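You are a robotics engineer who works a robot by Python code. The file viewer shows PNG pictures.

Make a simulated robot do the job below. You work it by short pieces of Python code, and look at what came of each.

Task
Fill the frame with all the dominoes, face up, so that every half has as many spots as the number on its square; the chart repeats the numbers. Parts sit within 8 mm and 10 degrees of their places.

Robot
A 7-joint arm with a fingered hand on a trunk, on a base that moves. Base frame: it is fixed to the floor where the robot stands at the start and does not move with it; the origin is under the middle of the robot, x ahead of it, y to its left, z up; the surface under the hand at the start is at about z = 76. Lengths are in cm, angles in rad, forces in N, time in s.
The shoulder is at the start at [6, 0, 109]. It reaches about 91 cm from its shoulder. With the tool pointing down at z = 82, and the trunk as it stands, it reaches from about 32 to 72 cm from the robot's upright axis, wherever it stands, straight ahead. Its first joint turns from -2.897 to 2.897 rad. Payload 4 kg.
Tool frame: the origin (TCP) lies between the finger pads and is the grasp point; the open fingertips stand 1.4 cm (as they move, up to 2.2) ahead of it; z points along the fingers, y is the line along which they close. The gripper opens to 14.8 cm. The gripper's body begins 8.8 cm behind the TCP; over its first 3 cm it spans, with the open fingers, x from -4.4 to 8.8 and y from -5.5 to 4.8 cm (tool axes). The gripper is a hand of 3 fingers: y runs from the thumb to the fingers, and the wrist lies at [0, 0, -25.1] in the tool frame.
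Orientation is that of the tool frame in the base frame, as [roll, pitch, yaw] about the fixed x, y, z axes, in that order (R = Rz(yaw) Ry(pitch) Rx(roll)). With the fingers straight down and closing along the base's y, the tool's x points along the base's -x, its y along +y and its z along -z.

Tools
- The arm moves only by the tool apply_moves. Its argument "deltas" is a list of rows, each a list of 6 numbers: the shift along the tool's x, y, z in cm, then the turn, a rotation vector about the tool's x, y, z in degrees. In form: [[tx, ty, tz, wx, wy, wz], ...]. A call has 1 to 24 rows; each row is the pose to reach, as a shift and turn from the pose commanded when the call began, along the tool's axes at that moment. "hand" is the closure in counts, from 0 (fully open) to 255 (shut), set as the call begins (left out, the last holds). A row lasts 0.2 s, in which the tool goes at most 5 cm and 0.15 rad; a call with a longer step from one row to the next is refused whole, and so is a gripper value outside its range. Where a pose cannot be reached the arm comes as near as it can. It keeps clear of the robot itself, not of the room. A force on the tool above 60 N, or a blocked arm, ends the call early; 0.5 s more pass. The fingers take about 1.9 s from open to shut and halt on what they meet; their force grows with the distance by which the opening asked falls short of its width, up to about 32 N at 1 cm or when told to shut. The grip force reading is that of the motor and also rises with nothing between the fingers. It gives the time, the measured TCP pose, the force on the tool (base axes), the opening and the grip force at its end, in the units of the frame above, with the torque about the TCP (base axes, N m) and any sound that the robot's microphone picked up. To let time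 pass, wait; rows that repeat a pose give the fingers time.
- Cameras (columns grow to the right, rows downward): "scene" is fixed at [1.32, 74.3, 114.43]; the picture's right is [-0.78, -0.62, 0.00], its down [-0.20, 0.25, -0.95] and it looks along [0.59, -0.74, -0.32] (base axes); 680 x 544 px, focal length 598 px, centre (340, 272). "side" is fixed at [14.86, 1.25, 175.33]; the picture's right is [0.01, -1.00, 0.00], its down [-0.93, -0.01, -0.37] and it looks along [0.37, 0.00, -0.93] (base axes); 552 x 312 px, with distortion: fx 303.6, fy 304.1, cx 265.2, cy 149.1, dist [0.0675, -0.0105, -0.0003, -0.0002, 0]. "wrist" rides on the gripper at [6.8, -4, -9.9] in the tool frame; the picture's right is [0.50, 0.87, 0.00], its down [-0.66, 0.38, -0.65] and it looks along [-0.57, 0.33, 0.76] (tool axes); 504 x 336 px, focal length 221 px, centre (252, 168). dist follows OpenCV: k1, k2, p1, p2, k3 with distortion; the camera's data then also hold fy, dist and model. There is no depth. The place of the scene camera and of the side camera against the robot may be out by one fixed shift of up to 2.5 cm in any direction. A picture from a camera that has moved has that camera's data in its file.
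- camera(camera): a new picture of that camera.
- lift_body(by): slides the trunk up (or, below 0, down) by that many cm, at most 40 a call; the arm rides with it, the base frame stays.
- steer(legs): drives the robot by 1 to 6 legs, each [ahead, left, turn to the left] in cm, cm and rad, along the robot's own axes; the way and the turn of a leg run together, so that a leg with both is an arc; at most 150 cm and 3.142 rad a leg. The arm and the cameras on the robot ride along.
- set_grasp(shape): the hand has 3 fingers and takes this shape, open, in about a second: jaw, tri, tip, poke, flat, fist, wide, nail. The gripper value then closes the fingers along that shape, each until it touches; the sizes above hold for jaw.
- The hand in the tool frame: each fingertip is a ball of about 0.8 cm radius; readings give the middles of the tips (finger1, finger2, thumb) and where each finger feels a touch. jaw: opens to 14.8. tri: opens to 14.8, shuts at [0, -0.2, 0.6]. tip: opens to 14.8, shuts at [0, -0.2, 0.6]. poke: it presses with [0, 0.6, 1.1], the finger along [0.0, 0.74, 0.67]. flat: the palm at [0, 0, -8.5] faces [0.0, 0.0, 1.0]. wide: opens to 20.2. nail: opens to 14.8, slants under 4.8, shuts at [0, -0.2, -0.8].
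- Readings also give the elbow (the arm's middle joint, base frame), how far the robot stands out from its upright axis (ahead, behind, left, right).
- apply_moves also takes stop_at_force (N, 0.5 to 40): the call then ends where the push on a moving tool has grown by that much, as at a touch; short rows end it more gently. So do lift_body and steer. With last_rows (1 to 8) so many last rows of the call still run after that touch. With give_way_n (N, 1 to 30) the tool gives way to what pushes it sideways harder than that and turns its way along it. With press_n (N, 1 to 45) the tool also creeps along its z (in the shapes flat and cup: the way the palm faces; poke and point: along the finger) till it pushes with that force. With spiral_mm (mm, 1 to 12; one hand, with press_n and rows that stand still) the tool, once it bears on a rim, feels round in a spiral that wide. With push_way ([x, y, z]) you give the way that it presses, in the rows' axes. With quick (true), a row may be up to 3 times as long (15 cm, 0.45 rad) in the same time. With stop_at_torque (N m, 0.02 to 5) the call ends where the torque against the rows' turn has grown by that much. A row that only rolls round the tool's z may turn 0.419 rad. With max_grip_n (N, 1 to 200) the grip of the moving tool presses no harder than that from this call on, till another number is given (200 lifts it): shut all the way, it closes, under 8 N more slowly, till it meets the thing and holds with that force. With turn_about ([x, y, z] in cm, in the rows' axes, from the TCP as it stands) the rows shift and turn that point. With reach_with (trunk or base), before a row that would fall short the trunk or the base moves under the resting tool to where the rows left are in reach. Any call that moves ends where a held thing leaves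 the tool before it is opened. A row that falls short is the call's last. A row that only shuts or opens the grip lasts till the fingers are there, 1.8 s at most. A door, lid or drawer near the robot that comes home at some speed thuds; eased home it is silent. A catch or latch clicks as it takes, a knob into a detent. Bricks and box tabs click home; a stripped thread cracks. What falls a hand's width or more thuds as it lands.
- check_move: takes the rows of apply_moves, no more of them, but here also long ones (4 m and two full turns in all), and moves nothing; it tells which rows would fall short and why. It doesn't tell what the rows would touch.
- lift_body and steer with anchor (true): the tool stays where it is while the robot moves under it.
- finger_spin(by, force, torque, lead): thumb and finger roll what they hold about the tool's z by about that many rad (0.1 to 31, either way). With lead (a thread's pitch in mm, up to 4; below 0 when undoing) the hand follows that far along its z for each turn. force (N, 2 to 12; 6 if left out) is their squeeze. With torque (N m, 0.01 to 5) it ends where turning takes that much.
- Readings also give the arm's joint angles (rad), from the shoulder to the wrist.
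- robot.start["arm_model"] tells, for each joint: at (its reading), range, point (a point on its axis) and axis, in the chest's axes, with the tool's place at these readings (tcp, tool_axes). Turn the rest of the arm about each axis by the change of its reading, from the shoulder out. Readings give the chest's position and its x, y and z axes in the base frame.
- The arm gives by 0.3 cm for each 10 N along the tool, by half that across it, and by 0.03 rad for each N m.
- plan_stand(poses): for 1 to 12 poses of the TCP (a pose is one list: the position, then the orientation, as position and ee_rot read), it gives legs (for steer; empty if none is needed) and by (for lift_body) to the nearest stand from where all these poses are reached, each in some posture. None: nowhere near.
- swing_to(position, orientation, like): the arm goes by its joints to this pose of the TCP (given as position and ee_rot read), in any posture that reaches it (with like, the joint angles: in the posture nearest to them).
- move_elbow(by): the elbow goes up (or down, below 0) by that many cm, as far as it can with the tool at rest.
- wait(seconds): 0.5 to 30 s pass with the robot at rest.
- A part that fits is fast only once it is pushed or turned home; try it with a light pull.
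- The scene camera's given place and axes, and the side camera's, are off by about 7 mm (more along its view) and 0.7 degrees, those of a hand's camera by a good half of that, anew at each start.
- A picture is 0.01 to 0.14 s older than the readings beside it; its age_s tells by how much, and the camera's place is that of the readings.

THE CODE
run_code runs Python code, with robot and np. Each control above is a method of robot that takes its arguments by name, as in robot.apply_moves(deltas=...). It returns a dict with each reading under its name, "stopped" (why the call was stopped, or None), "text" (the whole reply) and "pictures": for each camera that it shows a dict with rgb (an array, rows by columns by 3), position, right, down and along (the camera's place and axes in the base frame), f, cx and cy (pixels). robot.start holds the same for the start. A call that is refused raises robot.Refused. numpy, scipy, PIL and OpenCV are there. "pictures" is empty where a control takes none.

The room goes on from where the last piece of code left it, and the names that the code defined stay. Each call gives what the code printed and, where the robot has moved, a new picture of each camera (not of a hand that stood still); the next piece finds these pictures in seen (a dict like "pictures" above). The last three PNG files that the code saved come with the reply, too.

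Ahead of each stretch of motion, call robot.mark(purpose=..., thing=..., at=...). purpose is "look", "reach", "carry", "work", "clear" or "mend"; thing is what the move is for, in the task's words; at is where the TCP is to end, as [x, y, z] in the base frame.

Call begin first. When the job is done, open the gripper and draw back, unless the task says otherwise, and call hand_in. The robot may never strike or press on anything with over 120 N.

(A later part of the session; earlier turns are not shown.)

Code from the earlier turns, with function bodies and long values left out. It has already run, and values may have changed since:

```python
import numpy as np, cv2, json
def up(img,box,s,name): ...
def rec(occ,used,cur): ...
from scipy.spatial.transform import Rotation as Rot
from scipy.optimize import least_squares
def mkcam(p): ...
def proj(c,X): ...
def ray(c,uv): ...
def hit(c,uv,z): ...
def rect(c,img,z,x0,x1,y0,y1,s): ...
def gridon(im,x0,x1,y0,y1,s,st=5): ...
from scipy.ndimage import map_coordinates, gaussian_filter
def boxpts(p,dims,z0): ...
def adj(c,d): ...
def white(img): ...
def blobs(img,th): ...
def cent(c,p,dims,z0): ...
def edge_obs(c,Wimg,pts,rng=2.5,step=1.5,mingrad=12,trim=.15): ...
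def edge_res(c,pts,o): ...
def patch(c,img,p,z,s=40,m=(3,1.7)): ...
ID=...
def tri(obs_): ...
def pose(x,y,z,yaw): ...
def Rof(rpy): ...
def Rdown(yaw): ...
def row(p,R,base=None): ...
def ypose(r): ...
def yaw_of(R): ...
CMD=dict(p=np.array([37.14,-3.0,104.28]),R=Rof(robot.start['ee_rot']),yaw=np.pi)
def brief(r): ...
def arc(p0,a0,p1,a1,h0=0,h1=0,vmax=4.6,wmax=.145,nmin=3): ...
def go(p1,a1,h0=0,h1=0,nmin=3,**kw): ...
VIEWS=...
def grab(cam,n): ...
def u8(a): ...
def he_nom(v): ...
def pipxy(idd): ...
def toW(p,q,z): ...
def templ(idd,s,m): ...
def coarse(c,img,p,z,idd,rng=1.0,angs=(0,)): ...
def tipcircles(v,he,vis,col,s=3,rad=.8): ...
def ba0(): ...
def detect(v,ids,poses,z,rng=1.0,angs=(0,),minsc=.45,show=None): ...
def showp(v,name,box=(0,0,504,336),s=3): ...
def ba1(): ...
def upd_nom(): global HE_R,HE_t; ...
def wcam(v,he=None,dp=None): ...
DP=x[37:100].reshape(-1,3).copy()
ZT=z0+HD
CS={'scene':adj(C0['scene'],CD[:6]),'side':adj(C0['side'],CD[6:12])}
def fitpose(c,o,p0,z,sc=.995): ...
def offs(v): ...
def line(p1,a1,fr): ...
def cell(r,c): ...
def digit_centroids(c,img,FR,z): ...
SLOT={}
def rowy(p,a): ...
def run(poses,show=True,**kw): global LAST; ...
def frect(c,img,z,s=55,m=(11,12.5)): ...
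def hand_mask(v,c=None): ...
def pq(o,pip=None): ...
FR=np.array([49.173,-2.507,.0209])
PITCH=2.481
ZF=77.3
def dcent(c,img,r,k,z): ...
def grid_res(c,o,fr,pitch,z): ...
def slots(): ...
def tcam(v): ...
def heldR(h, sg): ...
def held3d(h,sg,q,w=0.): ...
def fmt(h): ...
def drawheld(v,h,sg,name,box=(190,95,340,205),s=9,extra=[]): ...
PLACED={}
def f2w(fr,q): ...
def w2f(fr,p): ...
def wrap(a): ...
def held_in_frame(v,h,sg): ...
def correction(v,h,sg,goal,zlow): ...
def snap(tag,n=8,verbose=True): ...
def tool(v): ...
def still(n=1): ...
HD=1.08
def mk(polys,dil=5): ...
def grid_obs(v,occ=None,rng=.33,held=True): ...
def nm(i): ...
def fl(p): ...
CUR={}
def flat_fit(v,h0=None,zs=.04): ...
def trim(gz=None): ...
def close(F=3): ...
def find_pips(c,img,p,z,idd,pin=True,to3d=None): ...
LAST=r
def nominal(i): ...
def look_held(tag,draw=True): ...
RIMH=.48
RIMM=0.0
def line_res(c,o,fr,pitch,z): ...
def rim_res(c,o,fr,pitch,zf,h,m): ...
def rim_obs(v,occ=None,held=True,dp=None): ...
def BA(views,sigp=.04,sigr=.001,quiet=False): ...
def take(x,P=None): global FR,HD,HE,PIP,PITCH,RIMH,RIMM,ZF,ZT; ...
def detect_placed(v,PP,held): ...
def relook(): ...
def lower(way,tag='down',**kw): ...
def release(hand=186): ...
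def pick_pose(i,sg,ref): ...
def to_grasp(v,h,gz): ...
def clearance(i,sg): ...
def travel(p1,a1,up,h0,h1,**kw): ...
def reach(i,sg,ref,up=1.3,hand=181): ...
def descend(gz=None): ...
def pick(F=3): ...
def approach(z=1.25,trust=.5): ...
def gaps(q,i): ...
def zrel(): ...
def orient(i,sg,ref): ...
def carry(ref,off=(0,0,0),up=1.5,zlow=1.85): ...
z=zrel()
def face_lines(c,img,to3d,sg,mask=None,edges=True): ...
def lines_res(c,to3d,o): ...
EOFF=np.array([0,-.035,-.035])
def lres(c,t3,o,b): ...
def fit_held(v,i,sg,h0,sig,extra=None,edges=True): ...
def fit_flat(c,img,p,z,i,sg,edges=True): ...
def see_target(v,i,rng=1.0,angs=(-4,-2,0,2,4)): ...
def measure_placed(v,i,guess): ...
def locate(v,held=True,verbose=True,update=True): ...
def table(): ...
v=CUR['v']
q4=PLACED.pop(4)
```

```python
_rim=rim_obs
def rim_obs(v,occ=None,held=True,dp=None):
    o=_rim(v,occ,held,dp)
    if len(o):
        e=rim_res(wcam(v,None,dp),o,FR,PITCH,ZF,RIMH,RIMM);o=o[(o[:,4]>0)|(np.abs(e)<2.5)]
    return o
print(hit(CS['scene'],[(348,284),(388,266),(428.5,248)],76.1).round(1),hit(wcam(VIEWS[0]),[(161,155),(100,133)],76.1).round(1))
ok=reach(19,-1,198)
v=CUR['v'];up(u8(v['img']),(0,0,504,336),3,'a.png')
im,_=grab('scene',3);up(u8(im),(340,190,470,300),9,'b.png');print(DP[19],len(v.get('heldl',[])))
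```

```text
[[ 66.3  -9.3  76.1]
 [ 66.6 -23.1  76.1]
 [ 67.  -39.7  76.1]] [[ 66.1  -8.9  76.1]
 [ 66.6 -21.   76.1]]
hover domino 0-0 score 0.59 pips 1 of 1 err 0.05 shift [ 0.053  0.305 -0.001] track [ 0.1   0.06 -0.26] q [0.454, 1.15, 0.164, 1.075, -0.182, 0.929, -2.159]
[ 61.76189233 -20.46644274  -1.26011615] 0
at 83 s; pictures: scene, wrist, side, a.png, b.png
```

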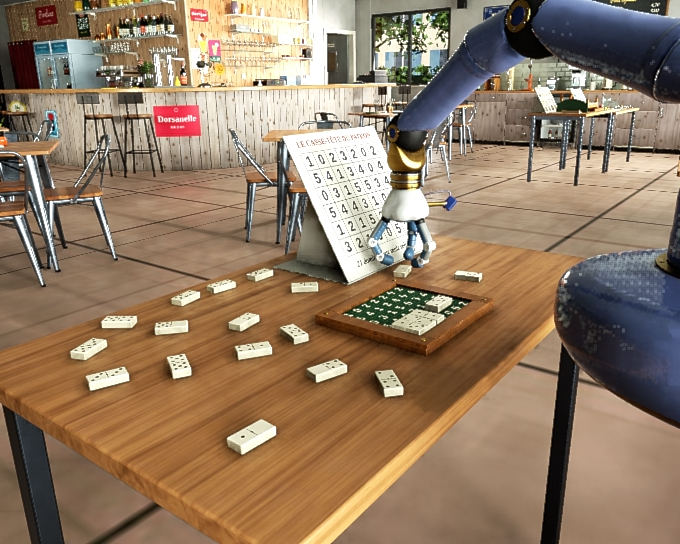

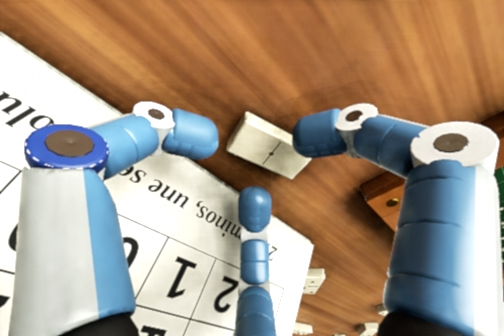

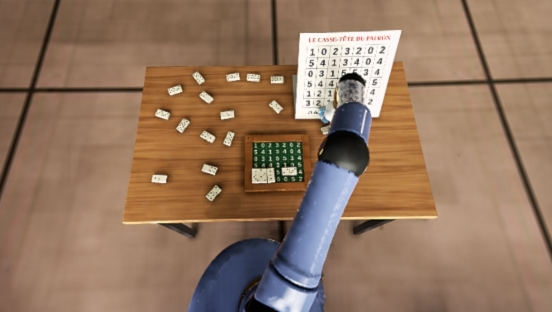

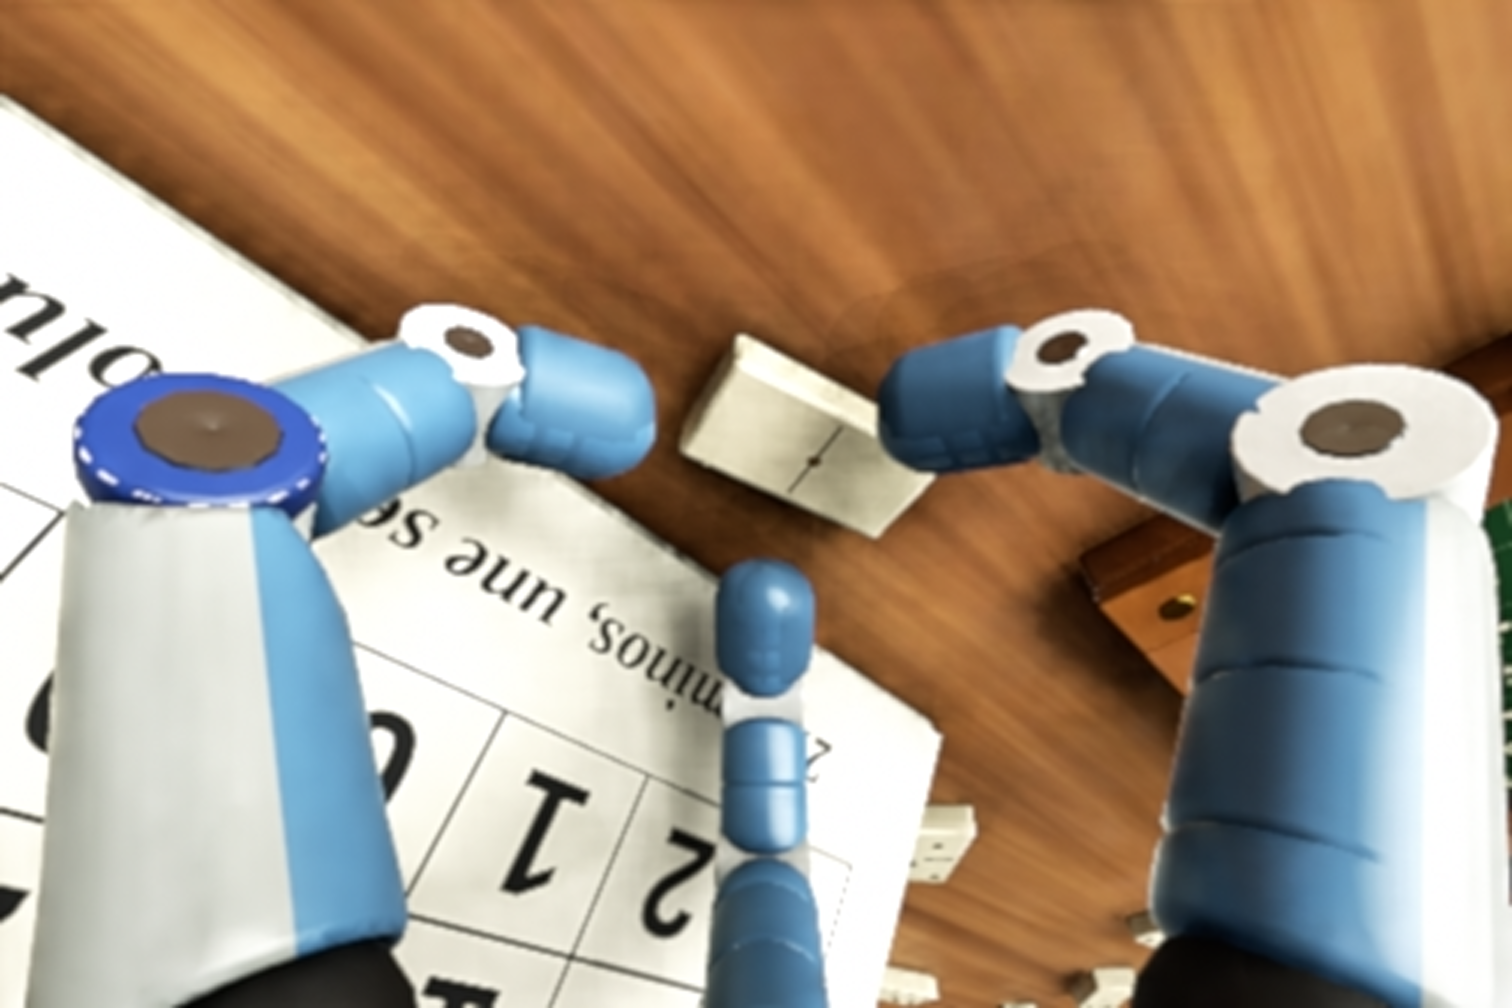

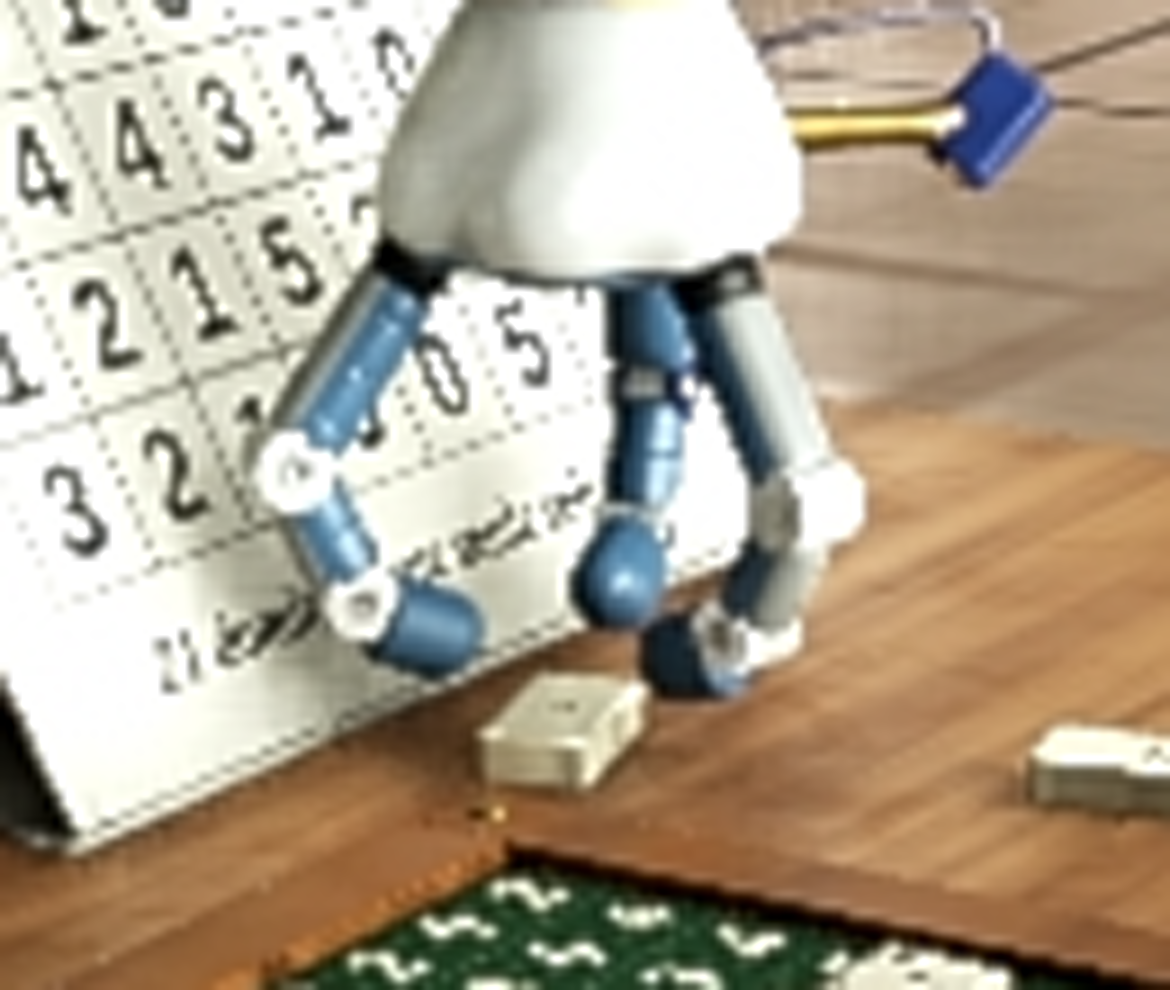

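```python
c=wcam(CUR['v']);print(hit(c,[(110,105),(190,160),(280,218)],76.1).round(1))
if pick():
    print(len(CUR['v']['heldl']))
    if carry(181,(0.02,-.2,0),up=1.8):
        approach();print(gaps(CUR['q'],19),len(CUR['v']['heldl']));table()
```

```text
[[ 66.7 -28.4  76.1]
 [ 66.6 -23.   76.1]
 [ 66.1 -13.7  76.1]]
low [-0.057  0.972 -0.367  0.103  0.254  0.306] n 1 res 0.06 z by reading -0.35 track [ 0.07 -0.26 -0.08] F [-0.2, 0.7, -0.7] None
trimmed [-0.009  0.931 -0.401  0.097  0.276  0.341]
grip [-0.073  0.878 -0.406  0.114  0.398 -0.141] res 0.06 w 2.62 f 2.9 tips [[1.71, 0.88, -0.83], [-1.86, 1.07, -0.79], [0.02, -2.06, -0.92]] touch [[1.21, 1.17, 0.05], [-1.25, 1.1, -0.12], [-0.19, -1.42, -0.23]] mean F [0.0, -0.03, 0.28] t 86.7
16
  grid 46 rim 8 pips P5 Q5  dp [-0.02   0.004 -0.057  0.     0.001  0.001] res 0.37 moved {}
over held [-0.073  0.871 -0.383  0.234  2.094  0.048] n 1 res 0.02 | err [-0.11   0.027  0.151] bottom 1.82..1.91 | track [-0.08  0.05 -0.07] touch [[1.11, 1.12, 0.02], [-1.27, 1.13, 0.01], [-0.03, -1.51, -0.2]] f 3.1
  grid 45 rim 7 pips S1 P5 Q5  dp [ 0.018 -0.009 -0.056  0.     0.002  0.001] res 0.34 moved {}
near held [-0.073  0.868 -0.386 -0.048  1.713  0.149] n 1 res 0.01 | err [-0.005 -0.054 -0.44 ] bottom 1.31..1.41 | track [-0.05 -0.02 -0.02] touch [[1.12, 1.09, 0.06], [-1.37, 1.05, -0.02], [0.0, -1.51, -0.17]] f 2.8
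{'+x': (0.109, 'S'), '-x': (0.038, 'wall'), '+y': (0.261, 'R')} 9
P(0.02,0.04,-0.1) Q(-0.02,0.12,0.0) R(-0.00,0.03,3.4) S(0.09,-0.02,1.0)
at 90 s; pictures: scene, wrist, side, b.png, a.png
```

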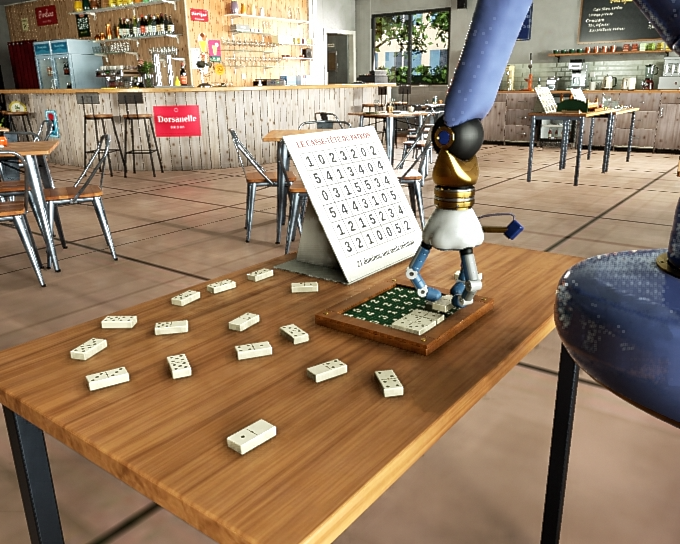

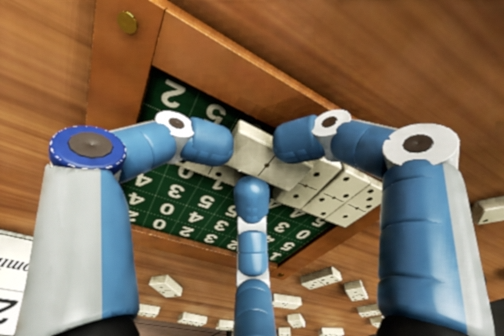

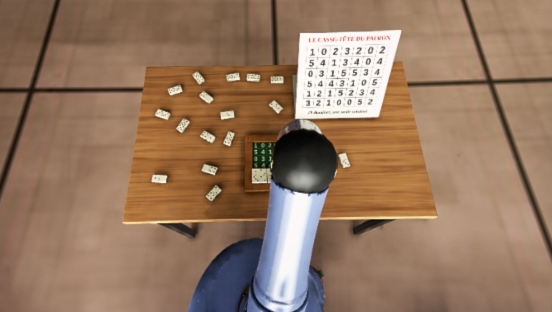

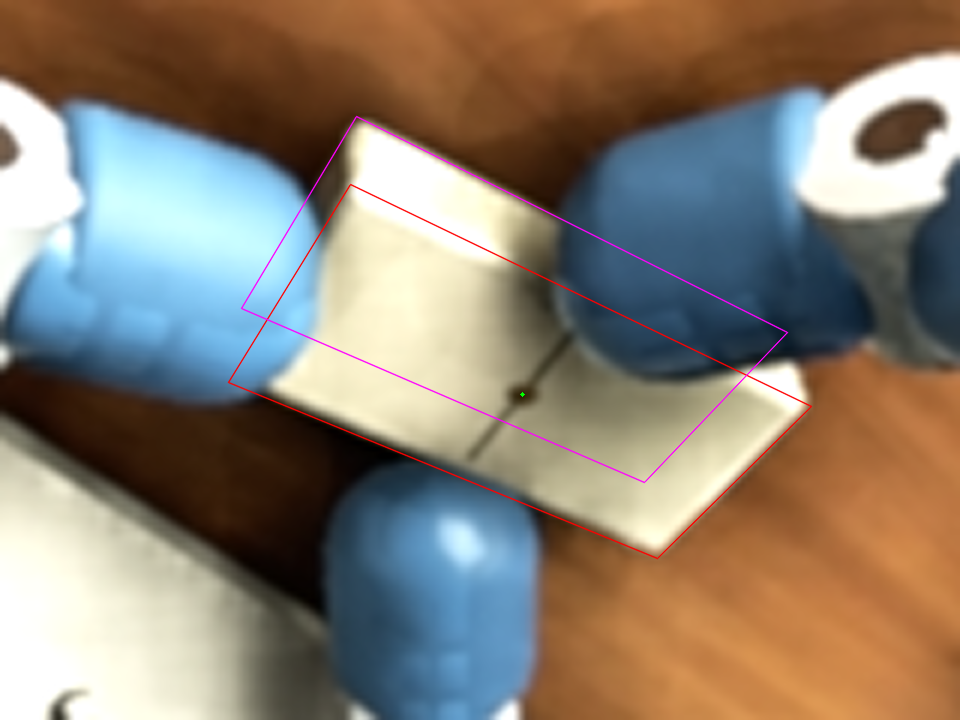

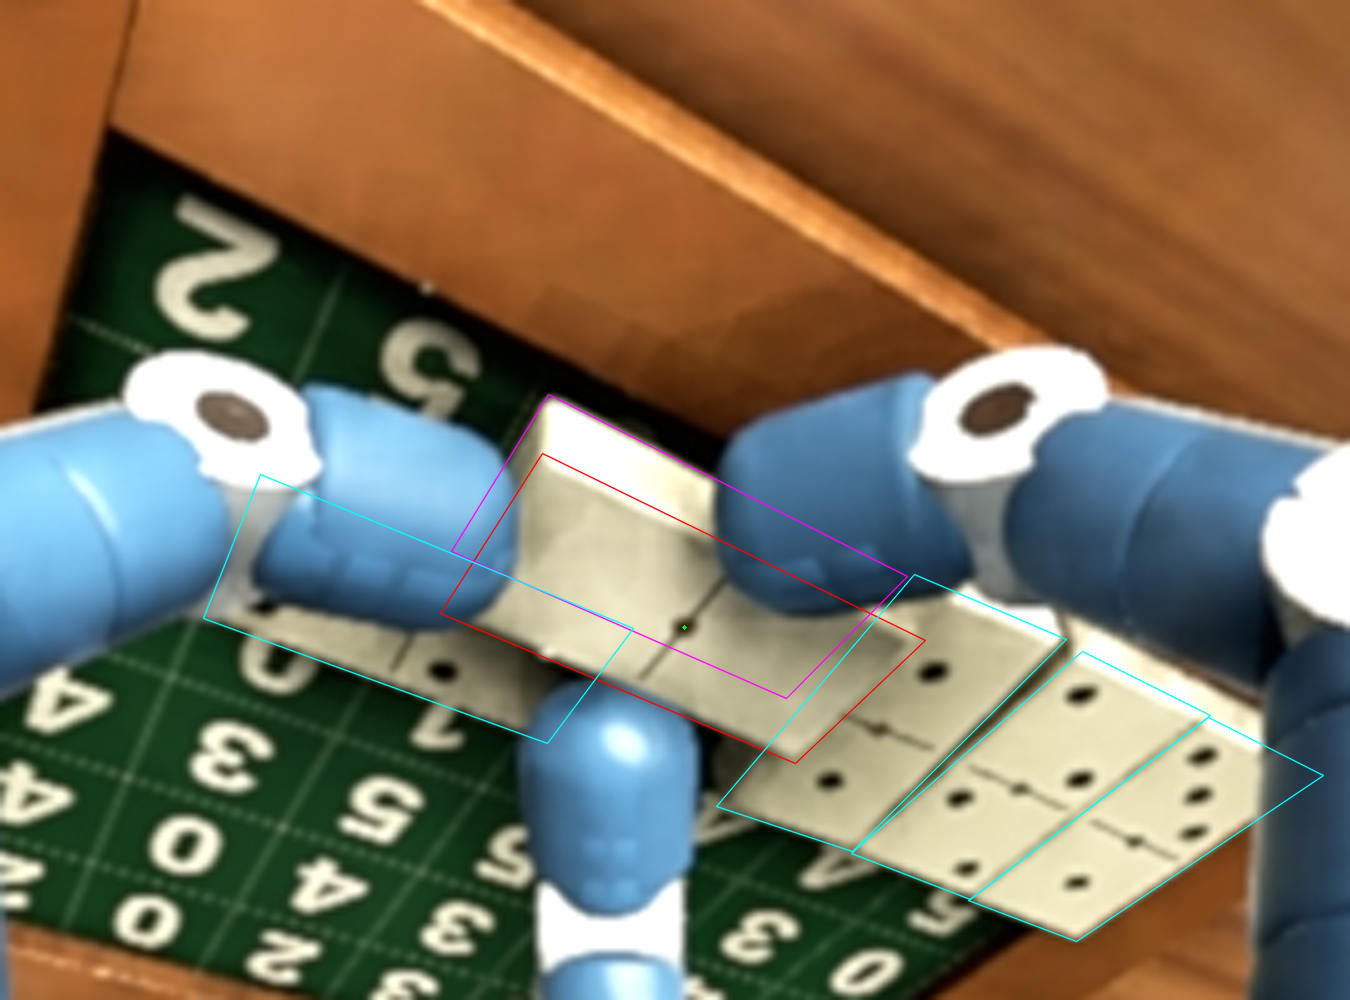

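```python
CUR['goal']=nominal(19)+[.05,.24,0];z=zrel();print(z)
r=lower([(-.01,-.42,1.15),(-.01,-.4,.9),(0,-.28,.65),(0,-.1,z+.03),(0,0,z)]);print(gaps(CUR['q'],19),LAST['contact_force']);table()
```

```text
0.4786319498906306
  grid 43 rim 7 pips S2 P5 Q5 R3  dp [ 0.069 -0.045 -0.007 -0.     0.001  0.001] res 0.37 moved {'S': [0.05, 0.01, -0.6], 'R': [0.0, 0.09, -1.6]}
down held [-0.075  0.881 -0.403 -1.239  2.147  0.605] n 1 res 0.01 | err [ 0.032 -0.085 -0.437] bottom 0.45..0.66 | track [-0.01 -0.13 -0.01] touch [[1.05, 1.11, 0.07], [-1.3, 1.2, 0.04], [-0.16, -1.43, -0.16]] f 3.6
{'+x': (0.124, 'S'), '-x': (0.105, 'wall'), '+y': (0.003, 'R')} [1.6, -0.5, 0.8]
P(0.02,0.04,-0.1) Q(-0.02,0.12,0.0) R(0.00,0.12,1.8) S(0.14,-0.01,0.4)
at 91 s; pictures: scene, wrist, side, a.png
```

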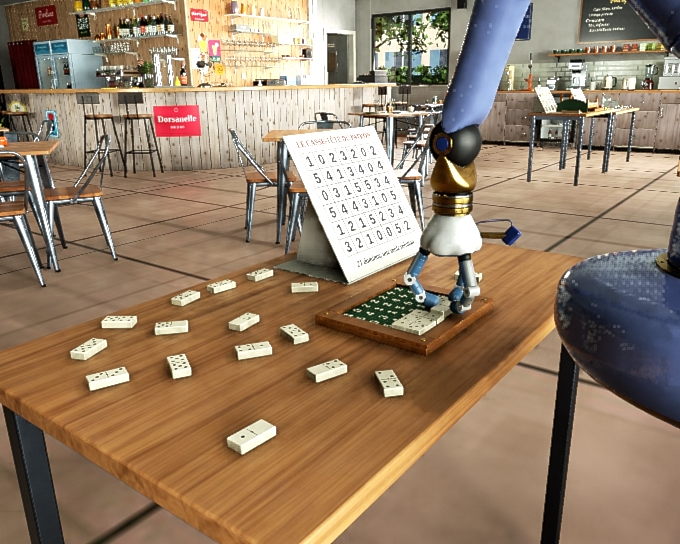

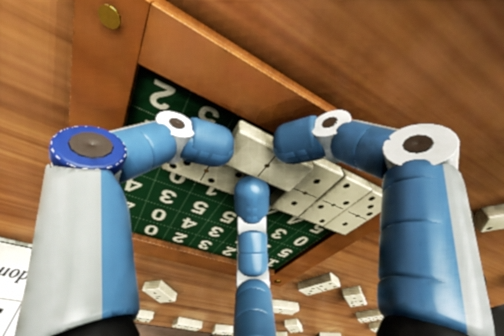

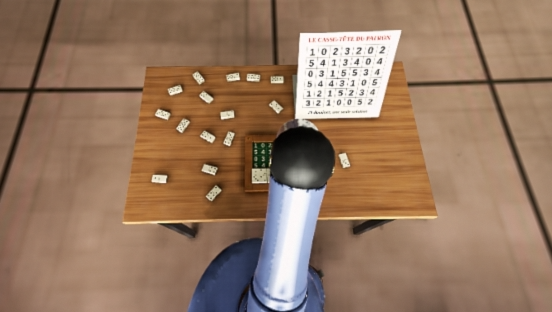

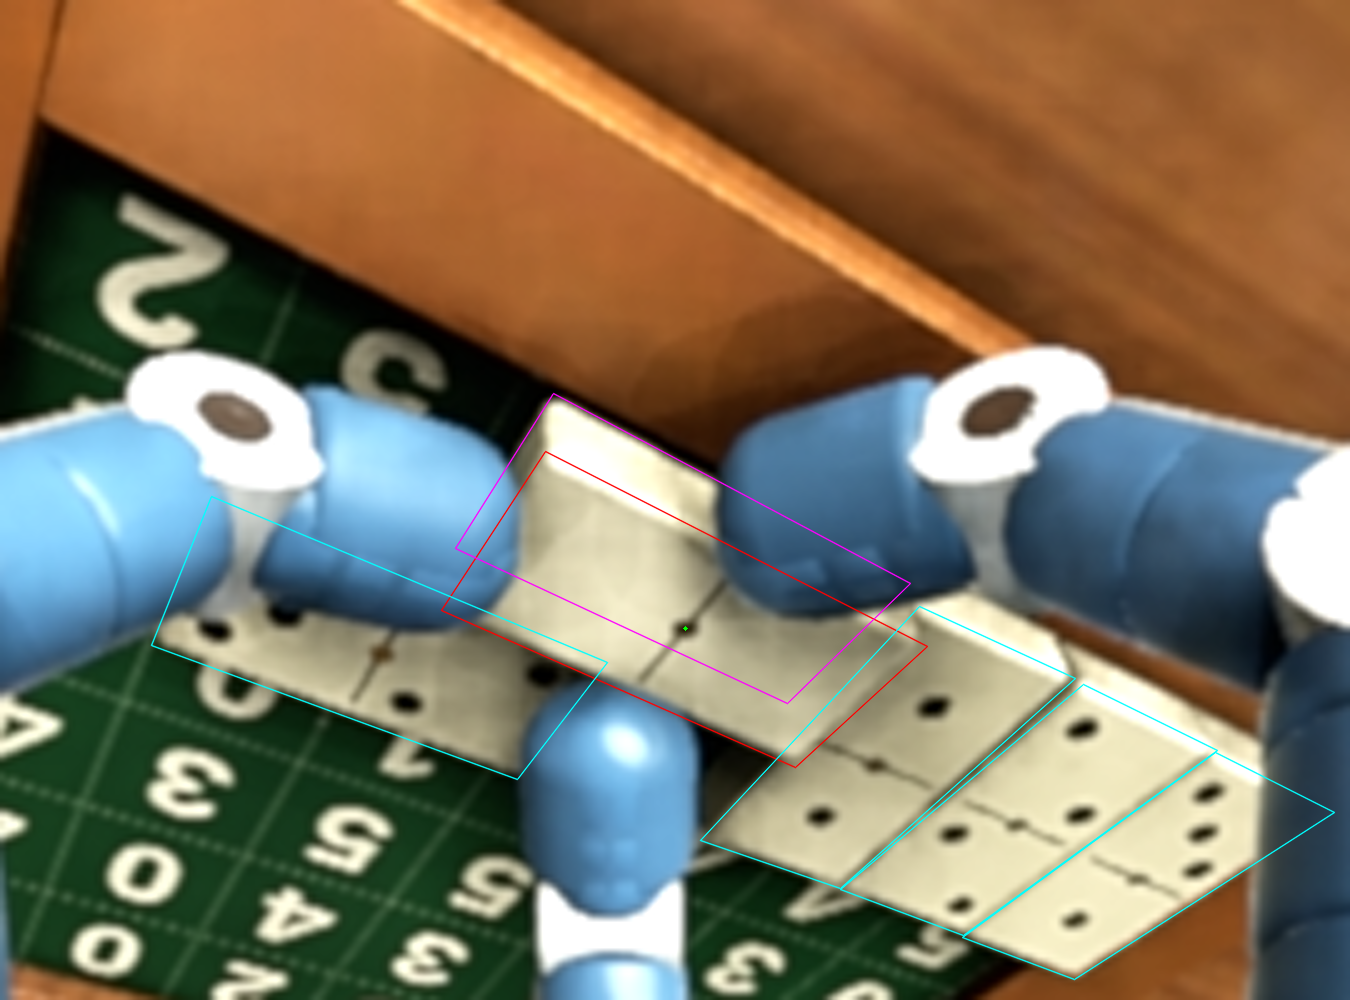

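```python
release();print(gaps(PLACED[19],19));table()
```

```text
grid 46 rim 5 pips S5 P5 Q5 R3  dp [ 0.071 -0.045 -0.009  0.     0.001  0.001] res 0.4 moved {}
released T domino 0-0 off nominal [0.118 0.23  1.305] n 1 res 0.03 | free fit: dz 0.01 tilt [ 1.2 -0.2] | w 3.91 touch None t 92.6 []
{'+x': (0.045, 'S'), '-x': (0.105, 'wall'), '+y': (-0.02, 'R')}
P(0.03,0.04,-0.1) Q(-0.02,0.12,0.0) R(-0.00,0.13,1.6) S(0.14,-0.01,0.2) T(0.12,0.23,1.3)
at 93 s; pictures: scene, wrist, side, b.png
```

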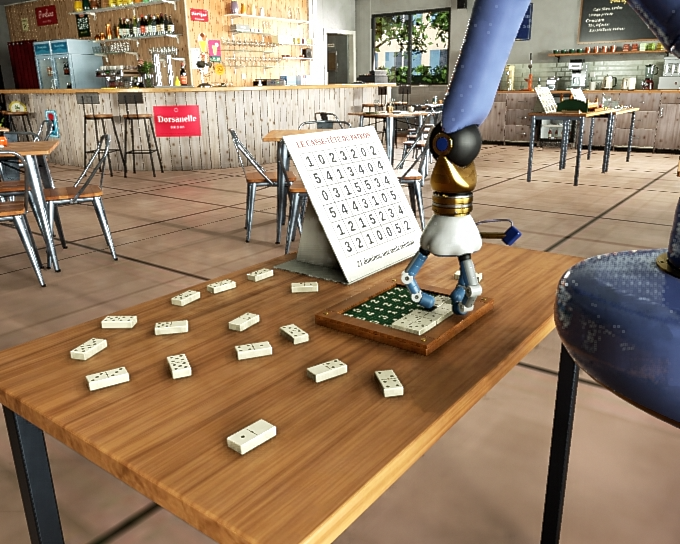

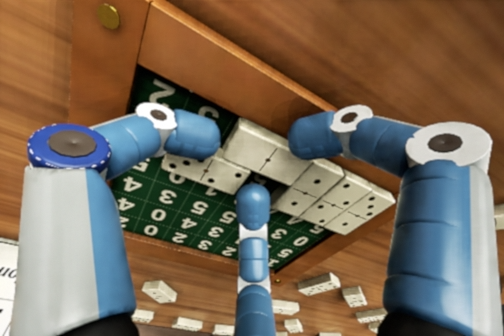

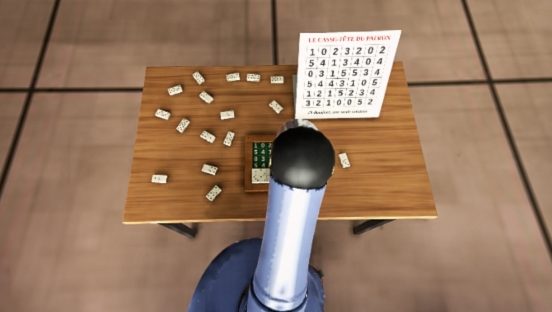

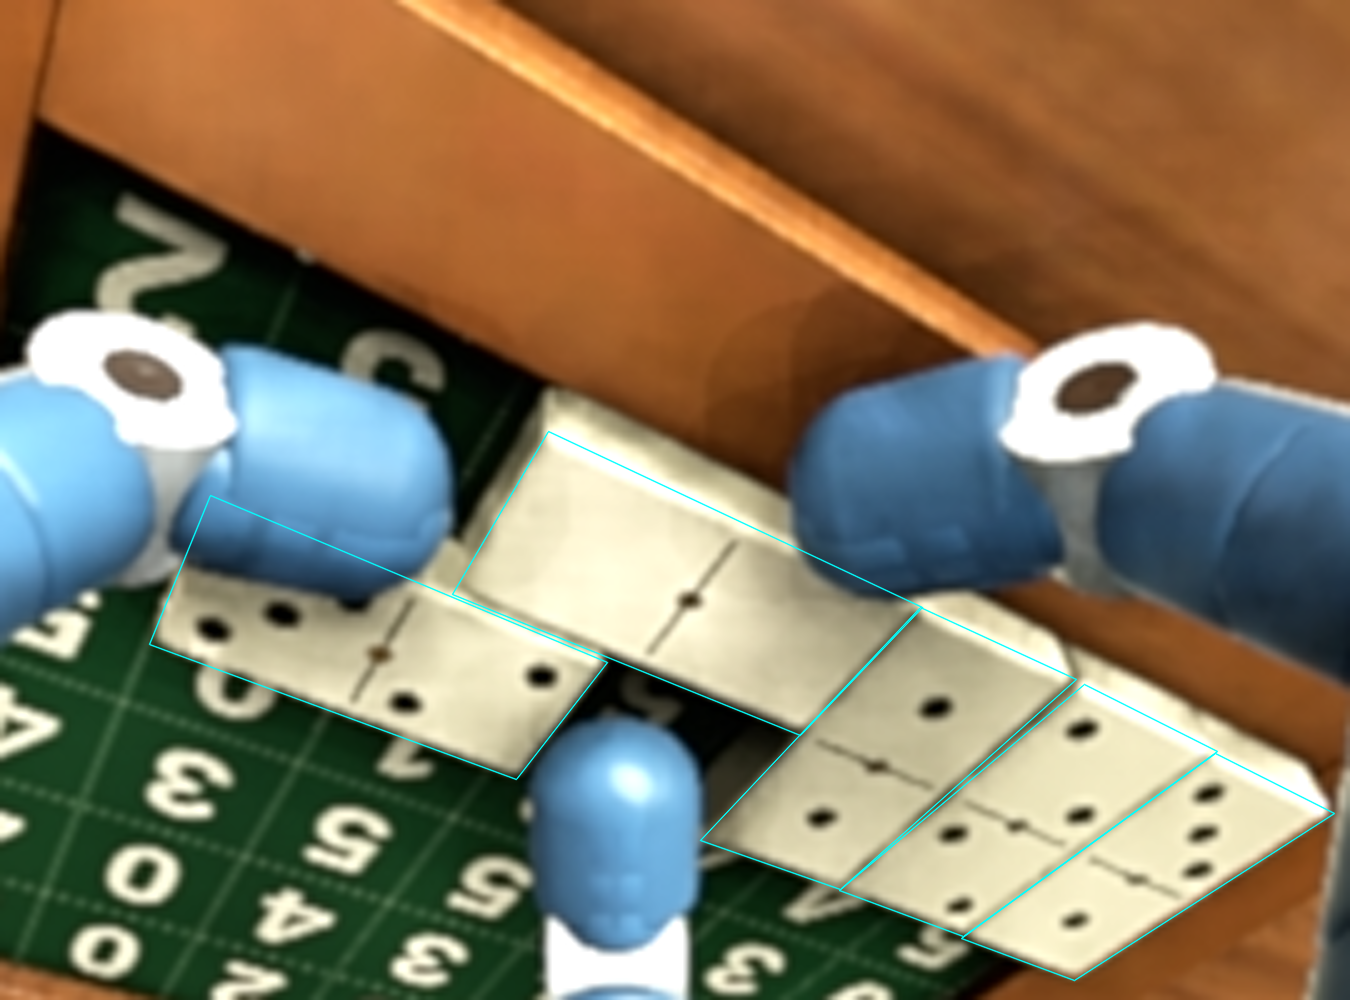

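```python
ok=reach(3,1,164)
if ok and pick():
    if carry(91,(-.06,-.2,0),zlow=1.4):
        approach(.72);print(gaps(CUR['q'],3))
```

```text
hover domino 4-0 score 0.75 pips 5 of 5 err 0.15 shift [-0.001  0.019  0.005] track [-0.13  0.08  0.01] q [-0.499, 0.785, -0.051, 1.871, 0.07, 0.485, -0.88]
low [ 0.117  0.988 -0.391 -0.025  0.194  0.325] n 5 res 0.13 z by reading -0.41 track [ 0.08 -0.07 -0.01] F [0.0, 0.4, 0.0] None
grip [-0.007  0.943 -0.399 -0.043  0.07   0.214] res 0.12 w 2.52 f 3.5 tips [[1.78, 0.97, -0.8], [-1.81, 0.87, -0.85], [-0.01, -1.97, -0.92]] touch [[1.21, 1.11, -0.03], [-1.18, 1.12, -0.01], [-0.16, -1.55, -0.19]] mean F [0.01, -0.04, 0.23] t 97.6
  grid 45 rim 7 pips Q5 R3  dp [ 0.049  0.001 -0.087 -0.001  0.     0.001] res 0.39 moved {}
over held [-0.004  0.961 -0.388 -0.496 -0.415 -0.089] n 4 res 0.09 | err [-0.057 -0.163  0.449] bottom 1.32..1.41 | track [-0.08 -0.14 -0.13] touch [[1.15, 1.06, 0.0], [-1.12, 1.1, -0.02], [-0.09, -1.42, -0.11]] f 3.0
  grid 45 rim 7 pips Q5 R3  dp [ 0.052  0.041  0.027 -0.     0.001  0.002] res 0.43 moved {}
near held [ 0.002  0.958 -0.396 -0.344 -0.435 -0.159] n 4 res 0.10 | err [0.011 0.023 0.039] bottom 0.70..0.78 | track [-0.02 -0.04 -0.15] touch [[1.21, 1.13, 0.04], [-1.26, 1.12, -0.02], [-0.13, -1.45, -0.09]] f 3.5
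{'+x': (0.131, 'wall')}
at 101 s; pictures: scene, wrist, side, b.png, a.png
```

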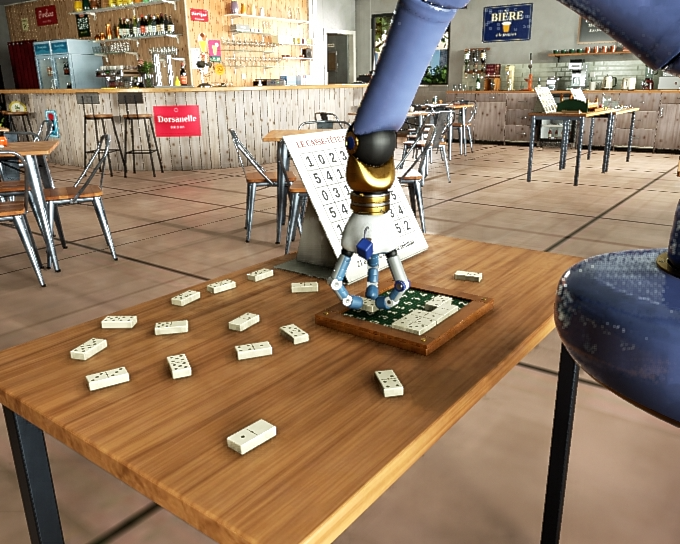

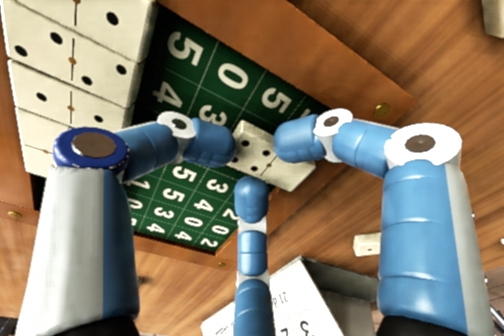

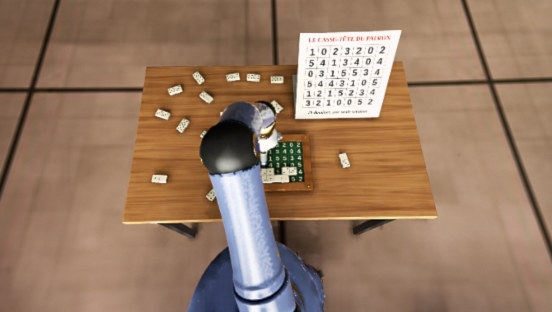

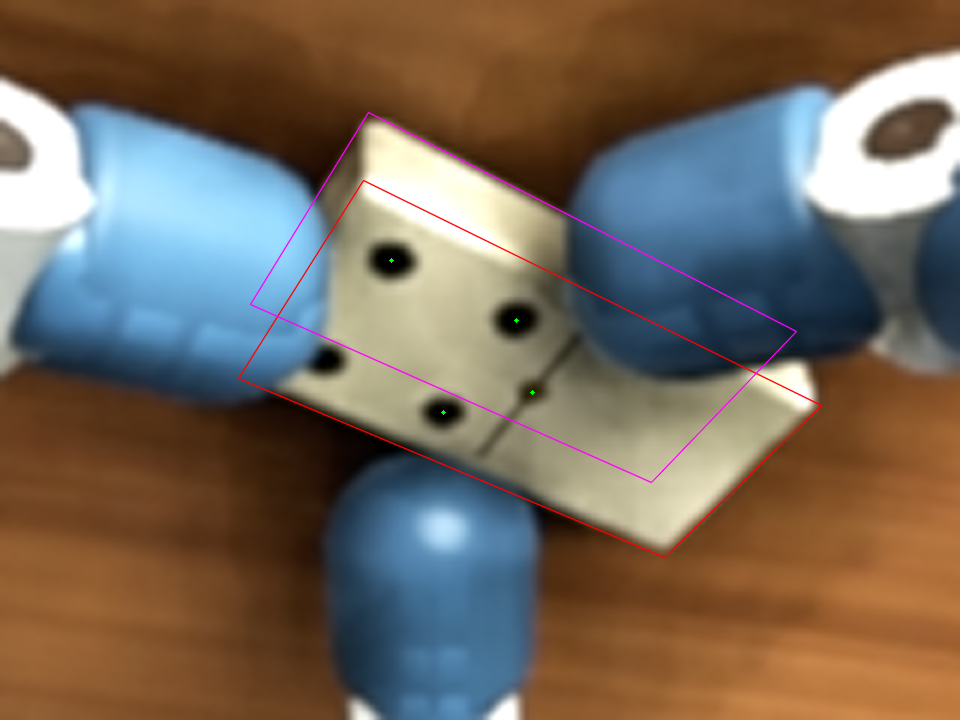

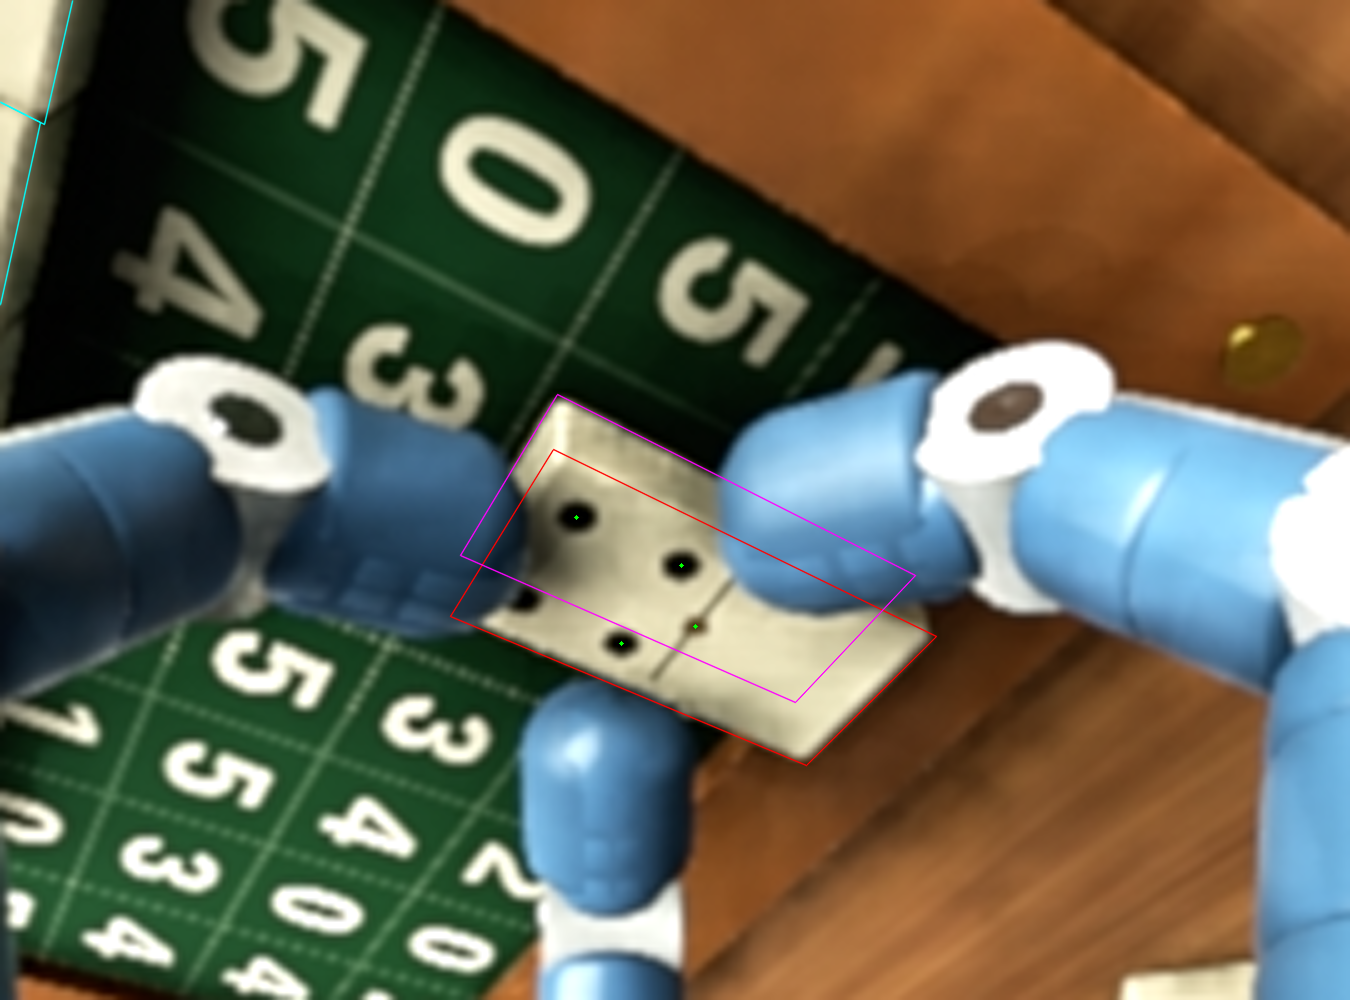

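```python
r=lower([(0,0,.45),(.03,0,.2),(.06,0,.04)])
if CUR['lo']<.25 and gaps(CUR['q'],3)['+x'][0]>-.01:
    d=release();print(gaps(PLACED[3],3))
    if np.abs(d[:2]).max()<.4 and reach(2,1,50) and pick():
        if carry(91,(-.06,-.1,0),zlow=1.6):
            approach(.72);print(gaps(CUR['q'],2));table()
```

```text
grid 43 rim 7 pips Q4 R2 T1  dp [ 0.052 -0.049 -0.016 -0.002  0.001  0.004] res 0.39 moved {}
down held [-0.002  0.959 -0.393 -0.526 -0.417 -0.102] n 4 res 0.09 | err [ 0.087 -0.002  0.01 ] bottom 0.13..0.22 | track [-0.   -0.04 -0.05] touch [[1.18, 1.07, -0.04], [-1.25, 1.05, -0.11], [-0.09, -1.35, -0.04]] f 3.4
  grid 49 rim 7 pips Q4 R2  dp [ 0.05  -0.045 -0.017 -0.002  0.     0.004] res 0.4 moved {}
released B domino 4-0 off nominal [ 0.03  -0.21  -0.392] n 5 res 0.09 | free fit: dz -0.03 tilt [ 0.3 -0.1] | w 4.04 touch None t 103.6 []
{'+x': (0.045, 'wall')}
hover domino 4-2 score 0.84 pips 6 of 7 err 0.09 shift [-0.012 -0.054  0.013] track [-0.2  -0.17 -0.2 ] q [-0.904, 0.721, -0.4, 2.176, 0.752, 0.377, 0.583]
low [-0.044  0.843 -0.425  0.271 -0.126 -0.065] n 7 res 0.13 z by reading -0.49 track [ 0.1  -0.02 -0.15] F [-0.4, 0.6, 0.5] None
grip [-0.01   0.876 -0.429  0.202 -0.135  0.695] res 0.14 w 2.58 f 2.6 tips [[1.83, 0.93, -0.75], [-1.89, 1.03, -0.84], [0.07, -2.12, -0.91]] touch [[1.29, 1.15, -0.14], [-1.28, 1.09, 0.0], [-0.23, -1.54, -0.29]] mean F [0.02, 0.14, 0.23] t 108.4
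  grid 23 rim 6 pips S5 B2  dp [ 0.105  0.013  0.02  -0.    -0.     0.   ] res 0.37 moved {}
over held [-0.01   0.911 -0.417  0.168 -0.459  0.65 ] n 6 res 0.10 | err [ 0.299 -0.059  0.098] bottom 1.59..1.61 | track [ 0.27 -0.03 -0.09] touch [[1.18, 1.14, -0.1], [-1.15, 1.14, 0.03], [-0.38, -1.51, -0.22]] f 3.4
  grid 20 rim 9 pips S5 B2  dp [-0.05   0.044 -0.126 -0.001 -0.     0.001] res 0.35 moved {}
near held [-0.009  0.911 -0.421  0.373 -0.53   0.594] n 6 res 0.07 | err [-0.021 -0.053  0.152] bottom 0.80..0.83 | track [ 0.12 -0.06 -0.02] touch [[1.19, 1.12, -0.06], [-1.13, 1.09, 0.08], [-0.32, -1.53, -0.18]] f 3.2
{'+x': (0.16, 'wall')}
B(0.04,-0.22,-0.4) P(0.03,0.04,-0.1) Q(-0.01,0.12,0.0) R(0.01,0.14,1.3) S(0.13,-0.01,0.2) T(0.12,0.23,1.3)
at 112 s; pictures: scene, wrist, side, b.png, a.png
```

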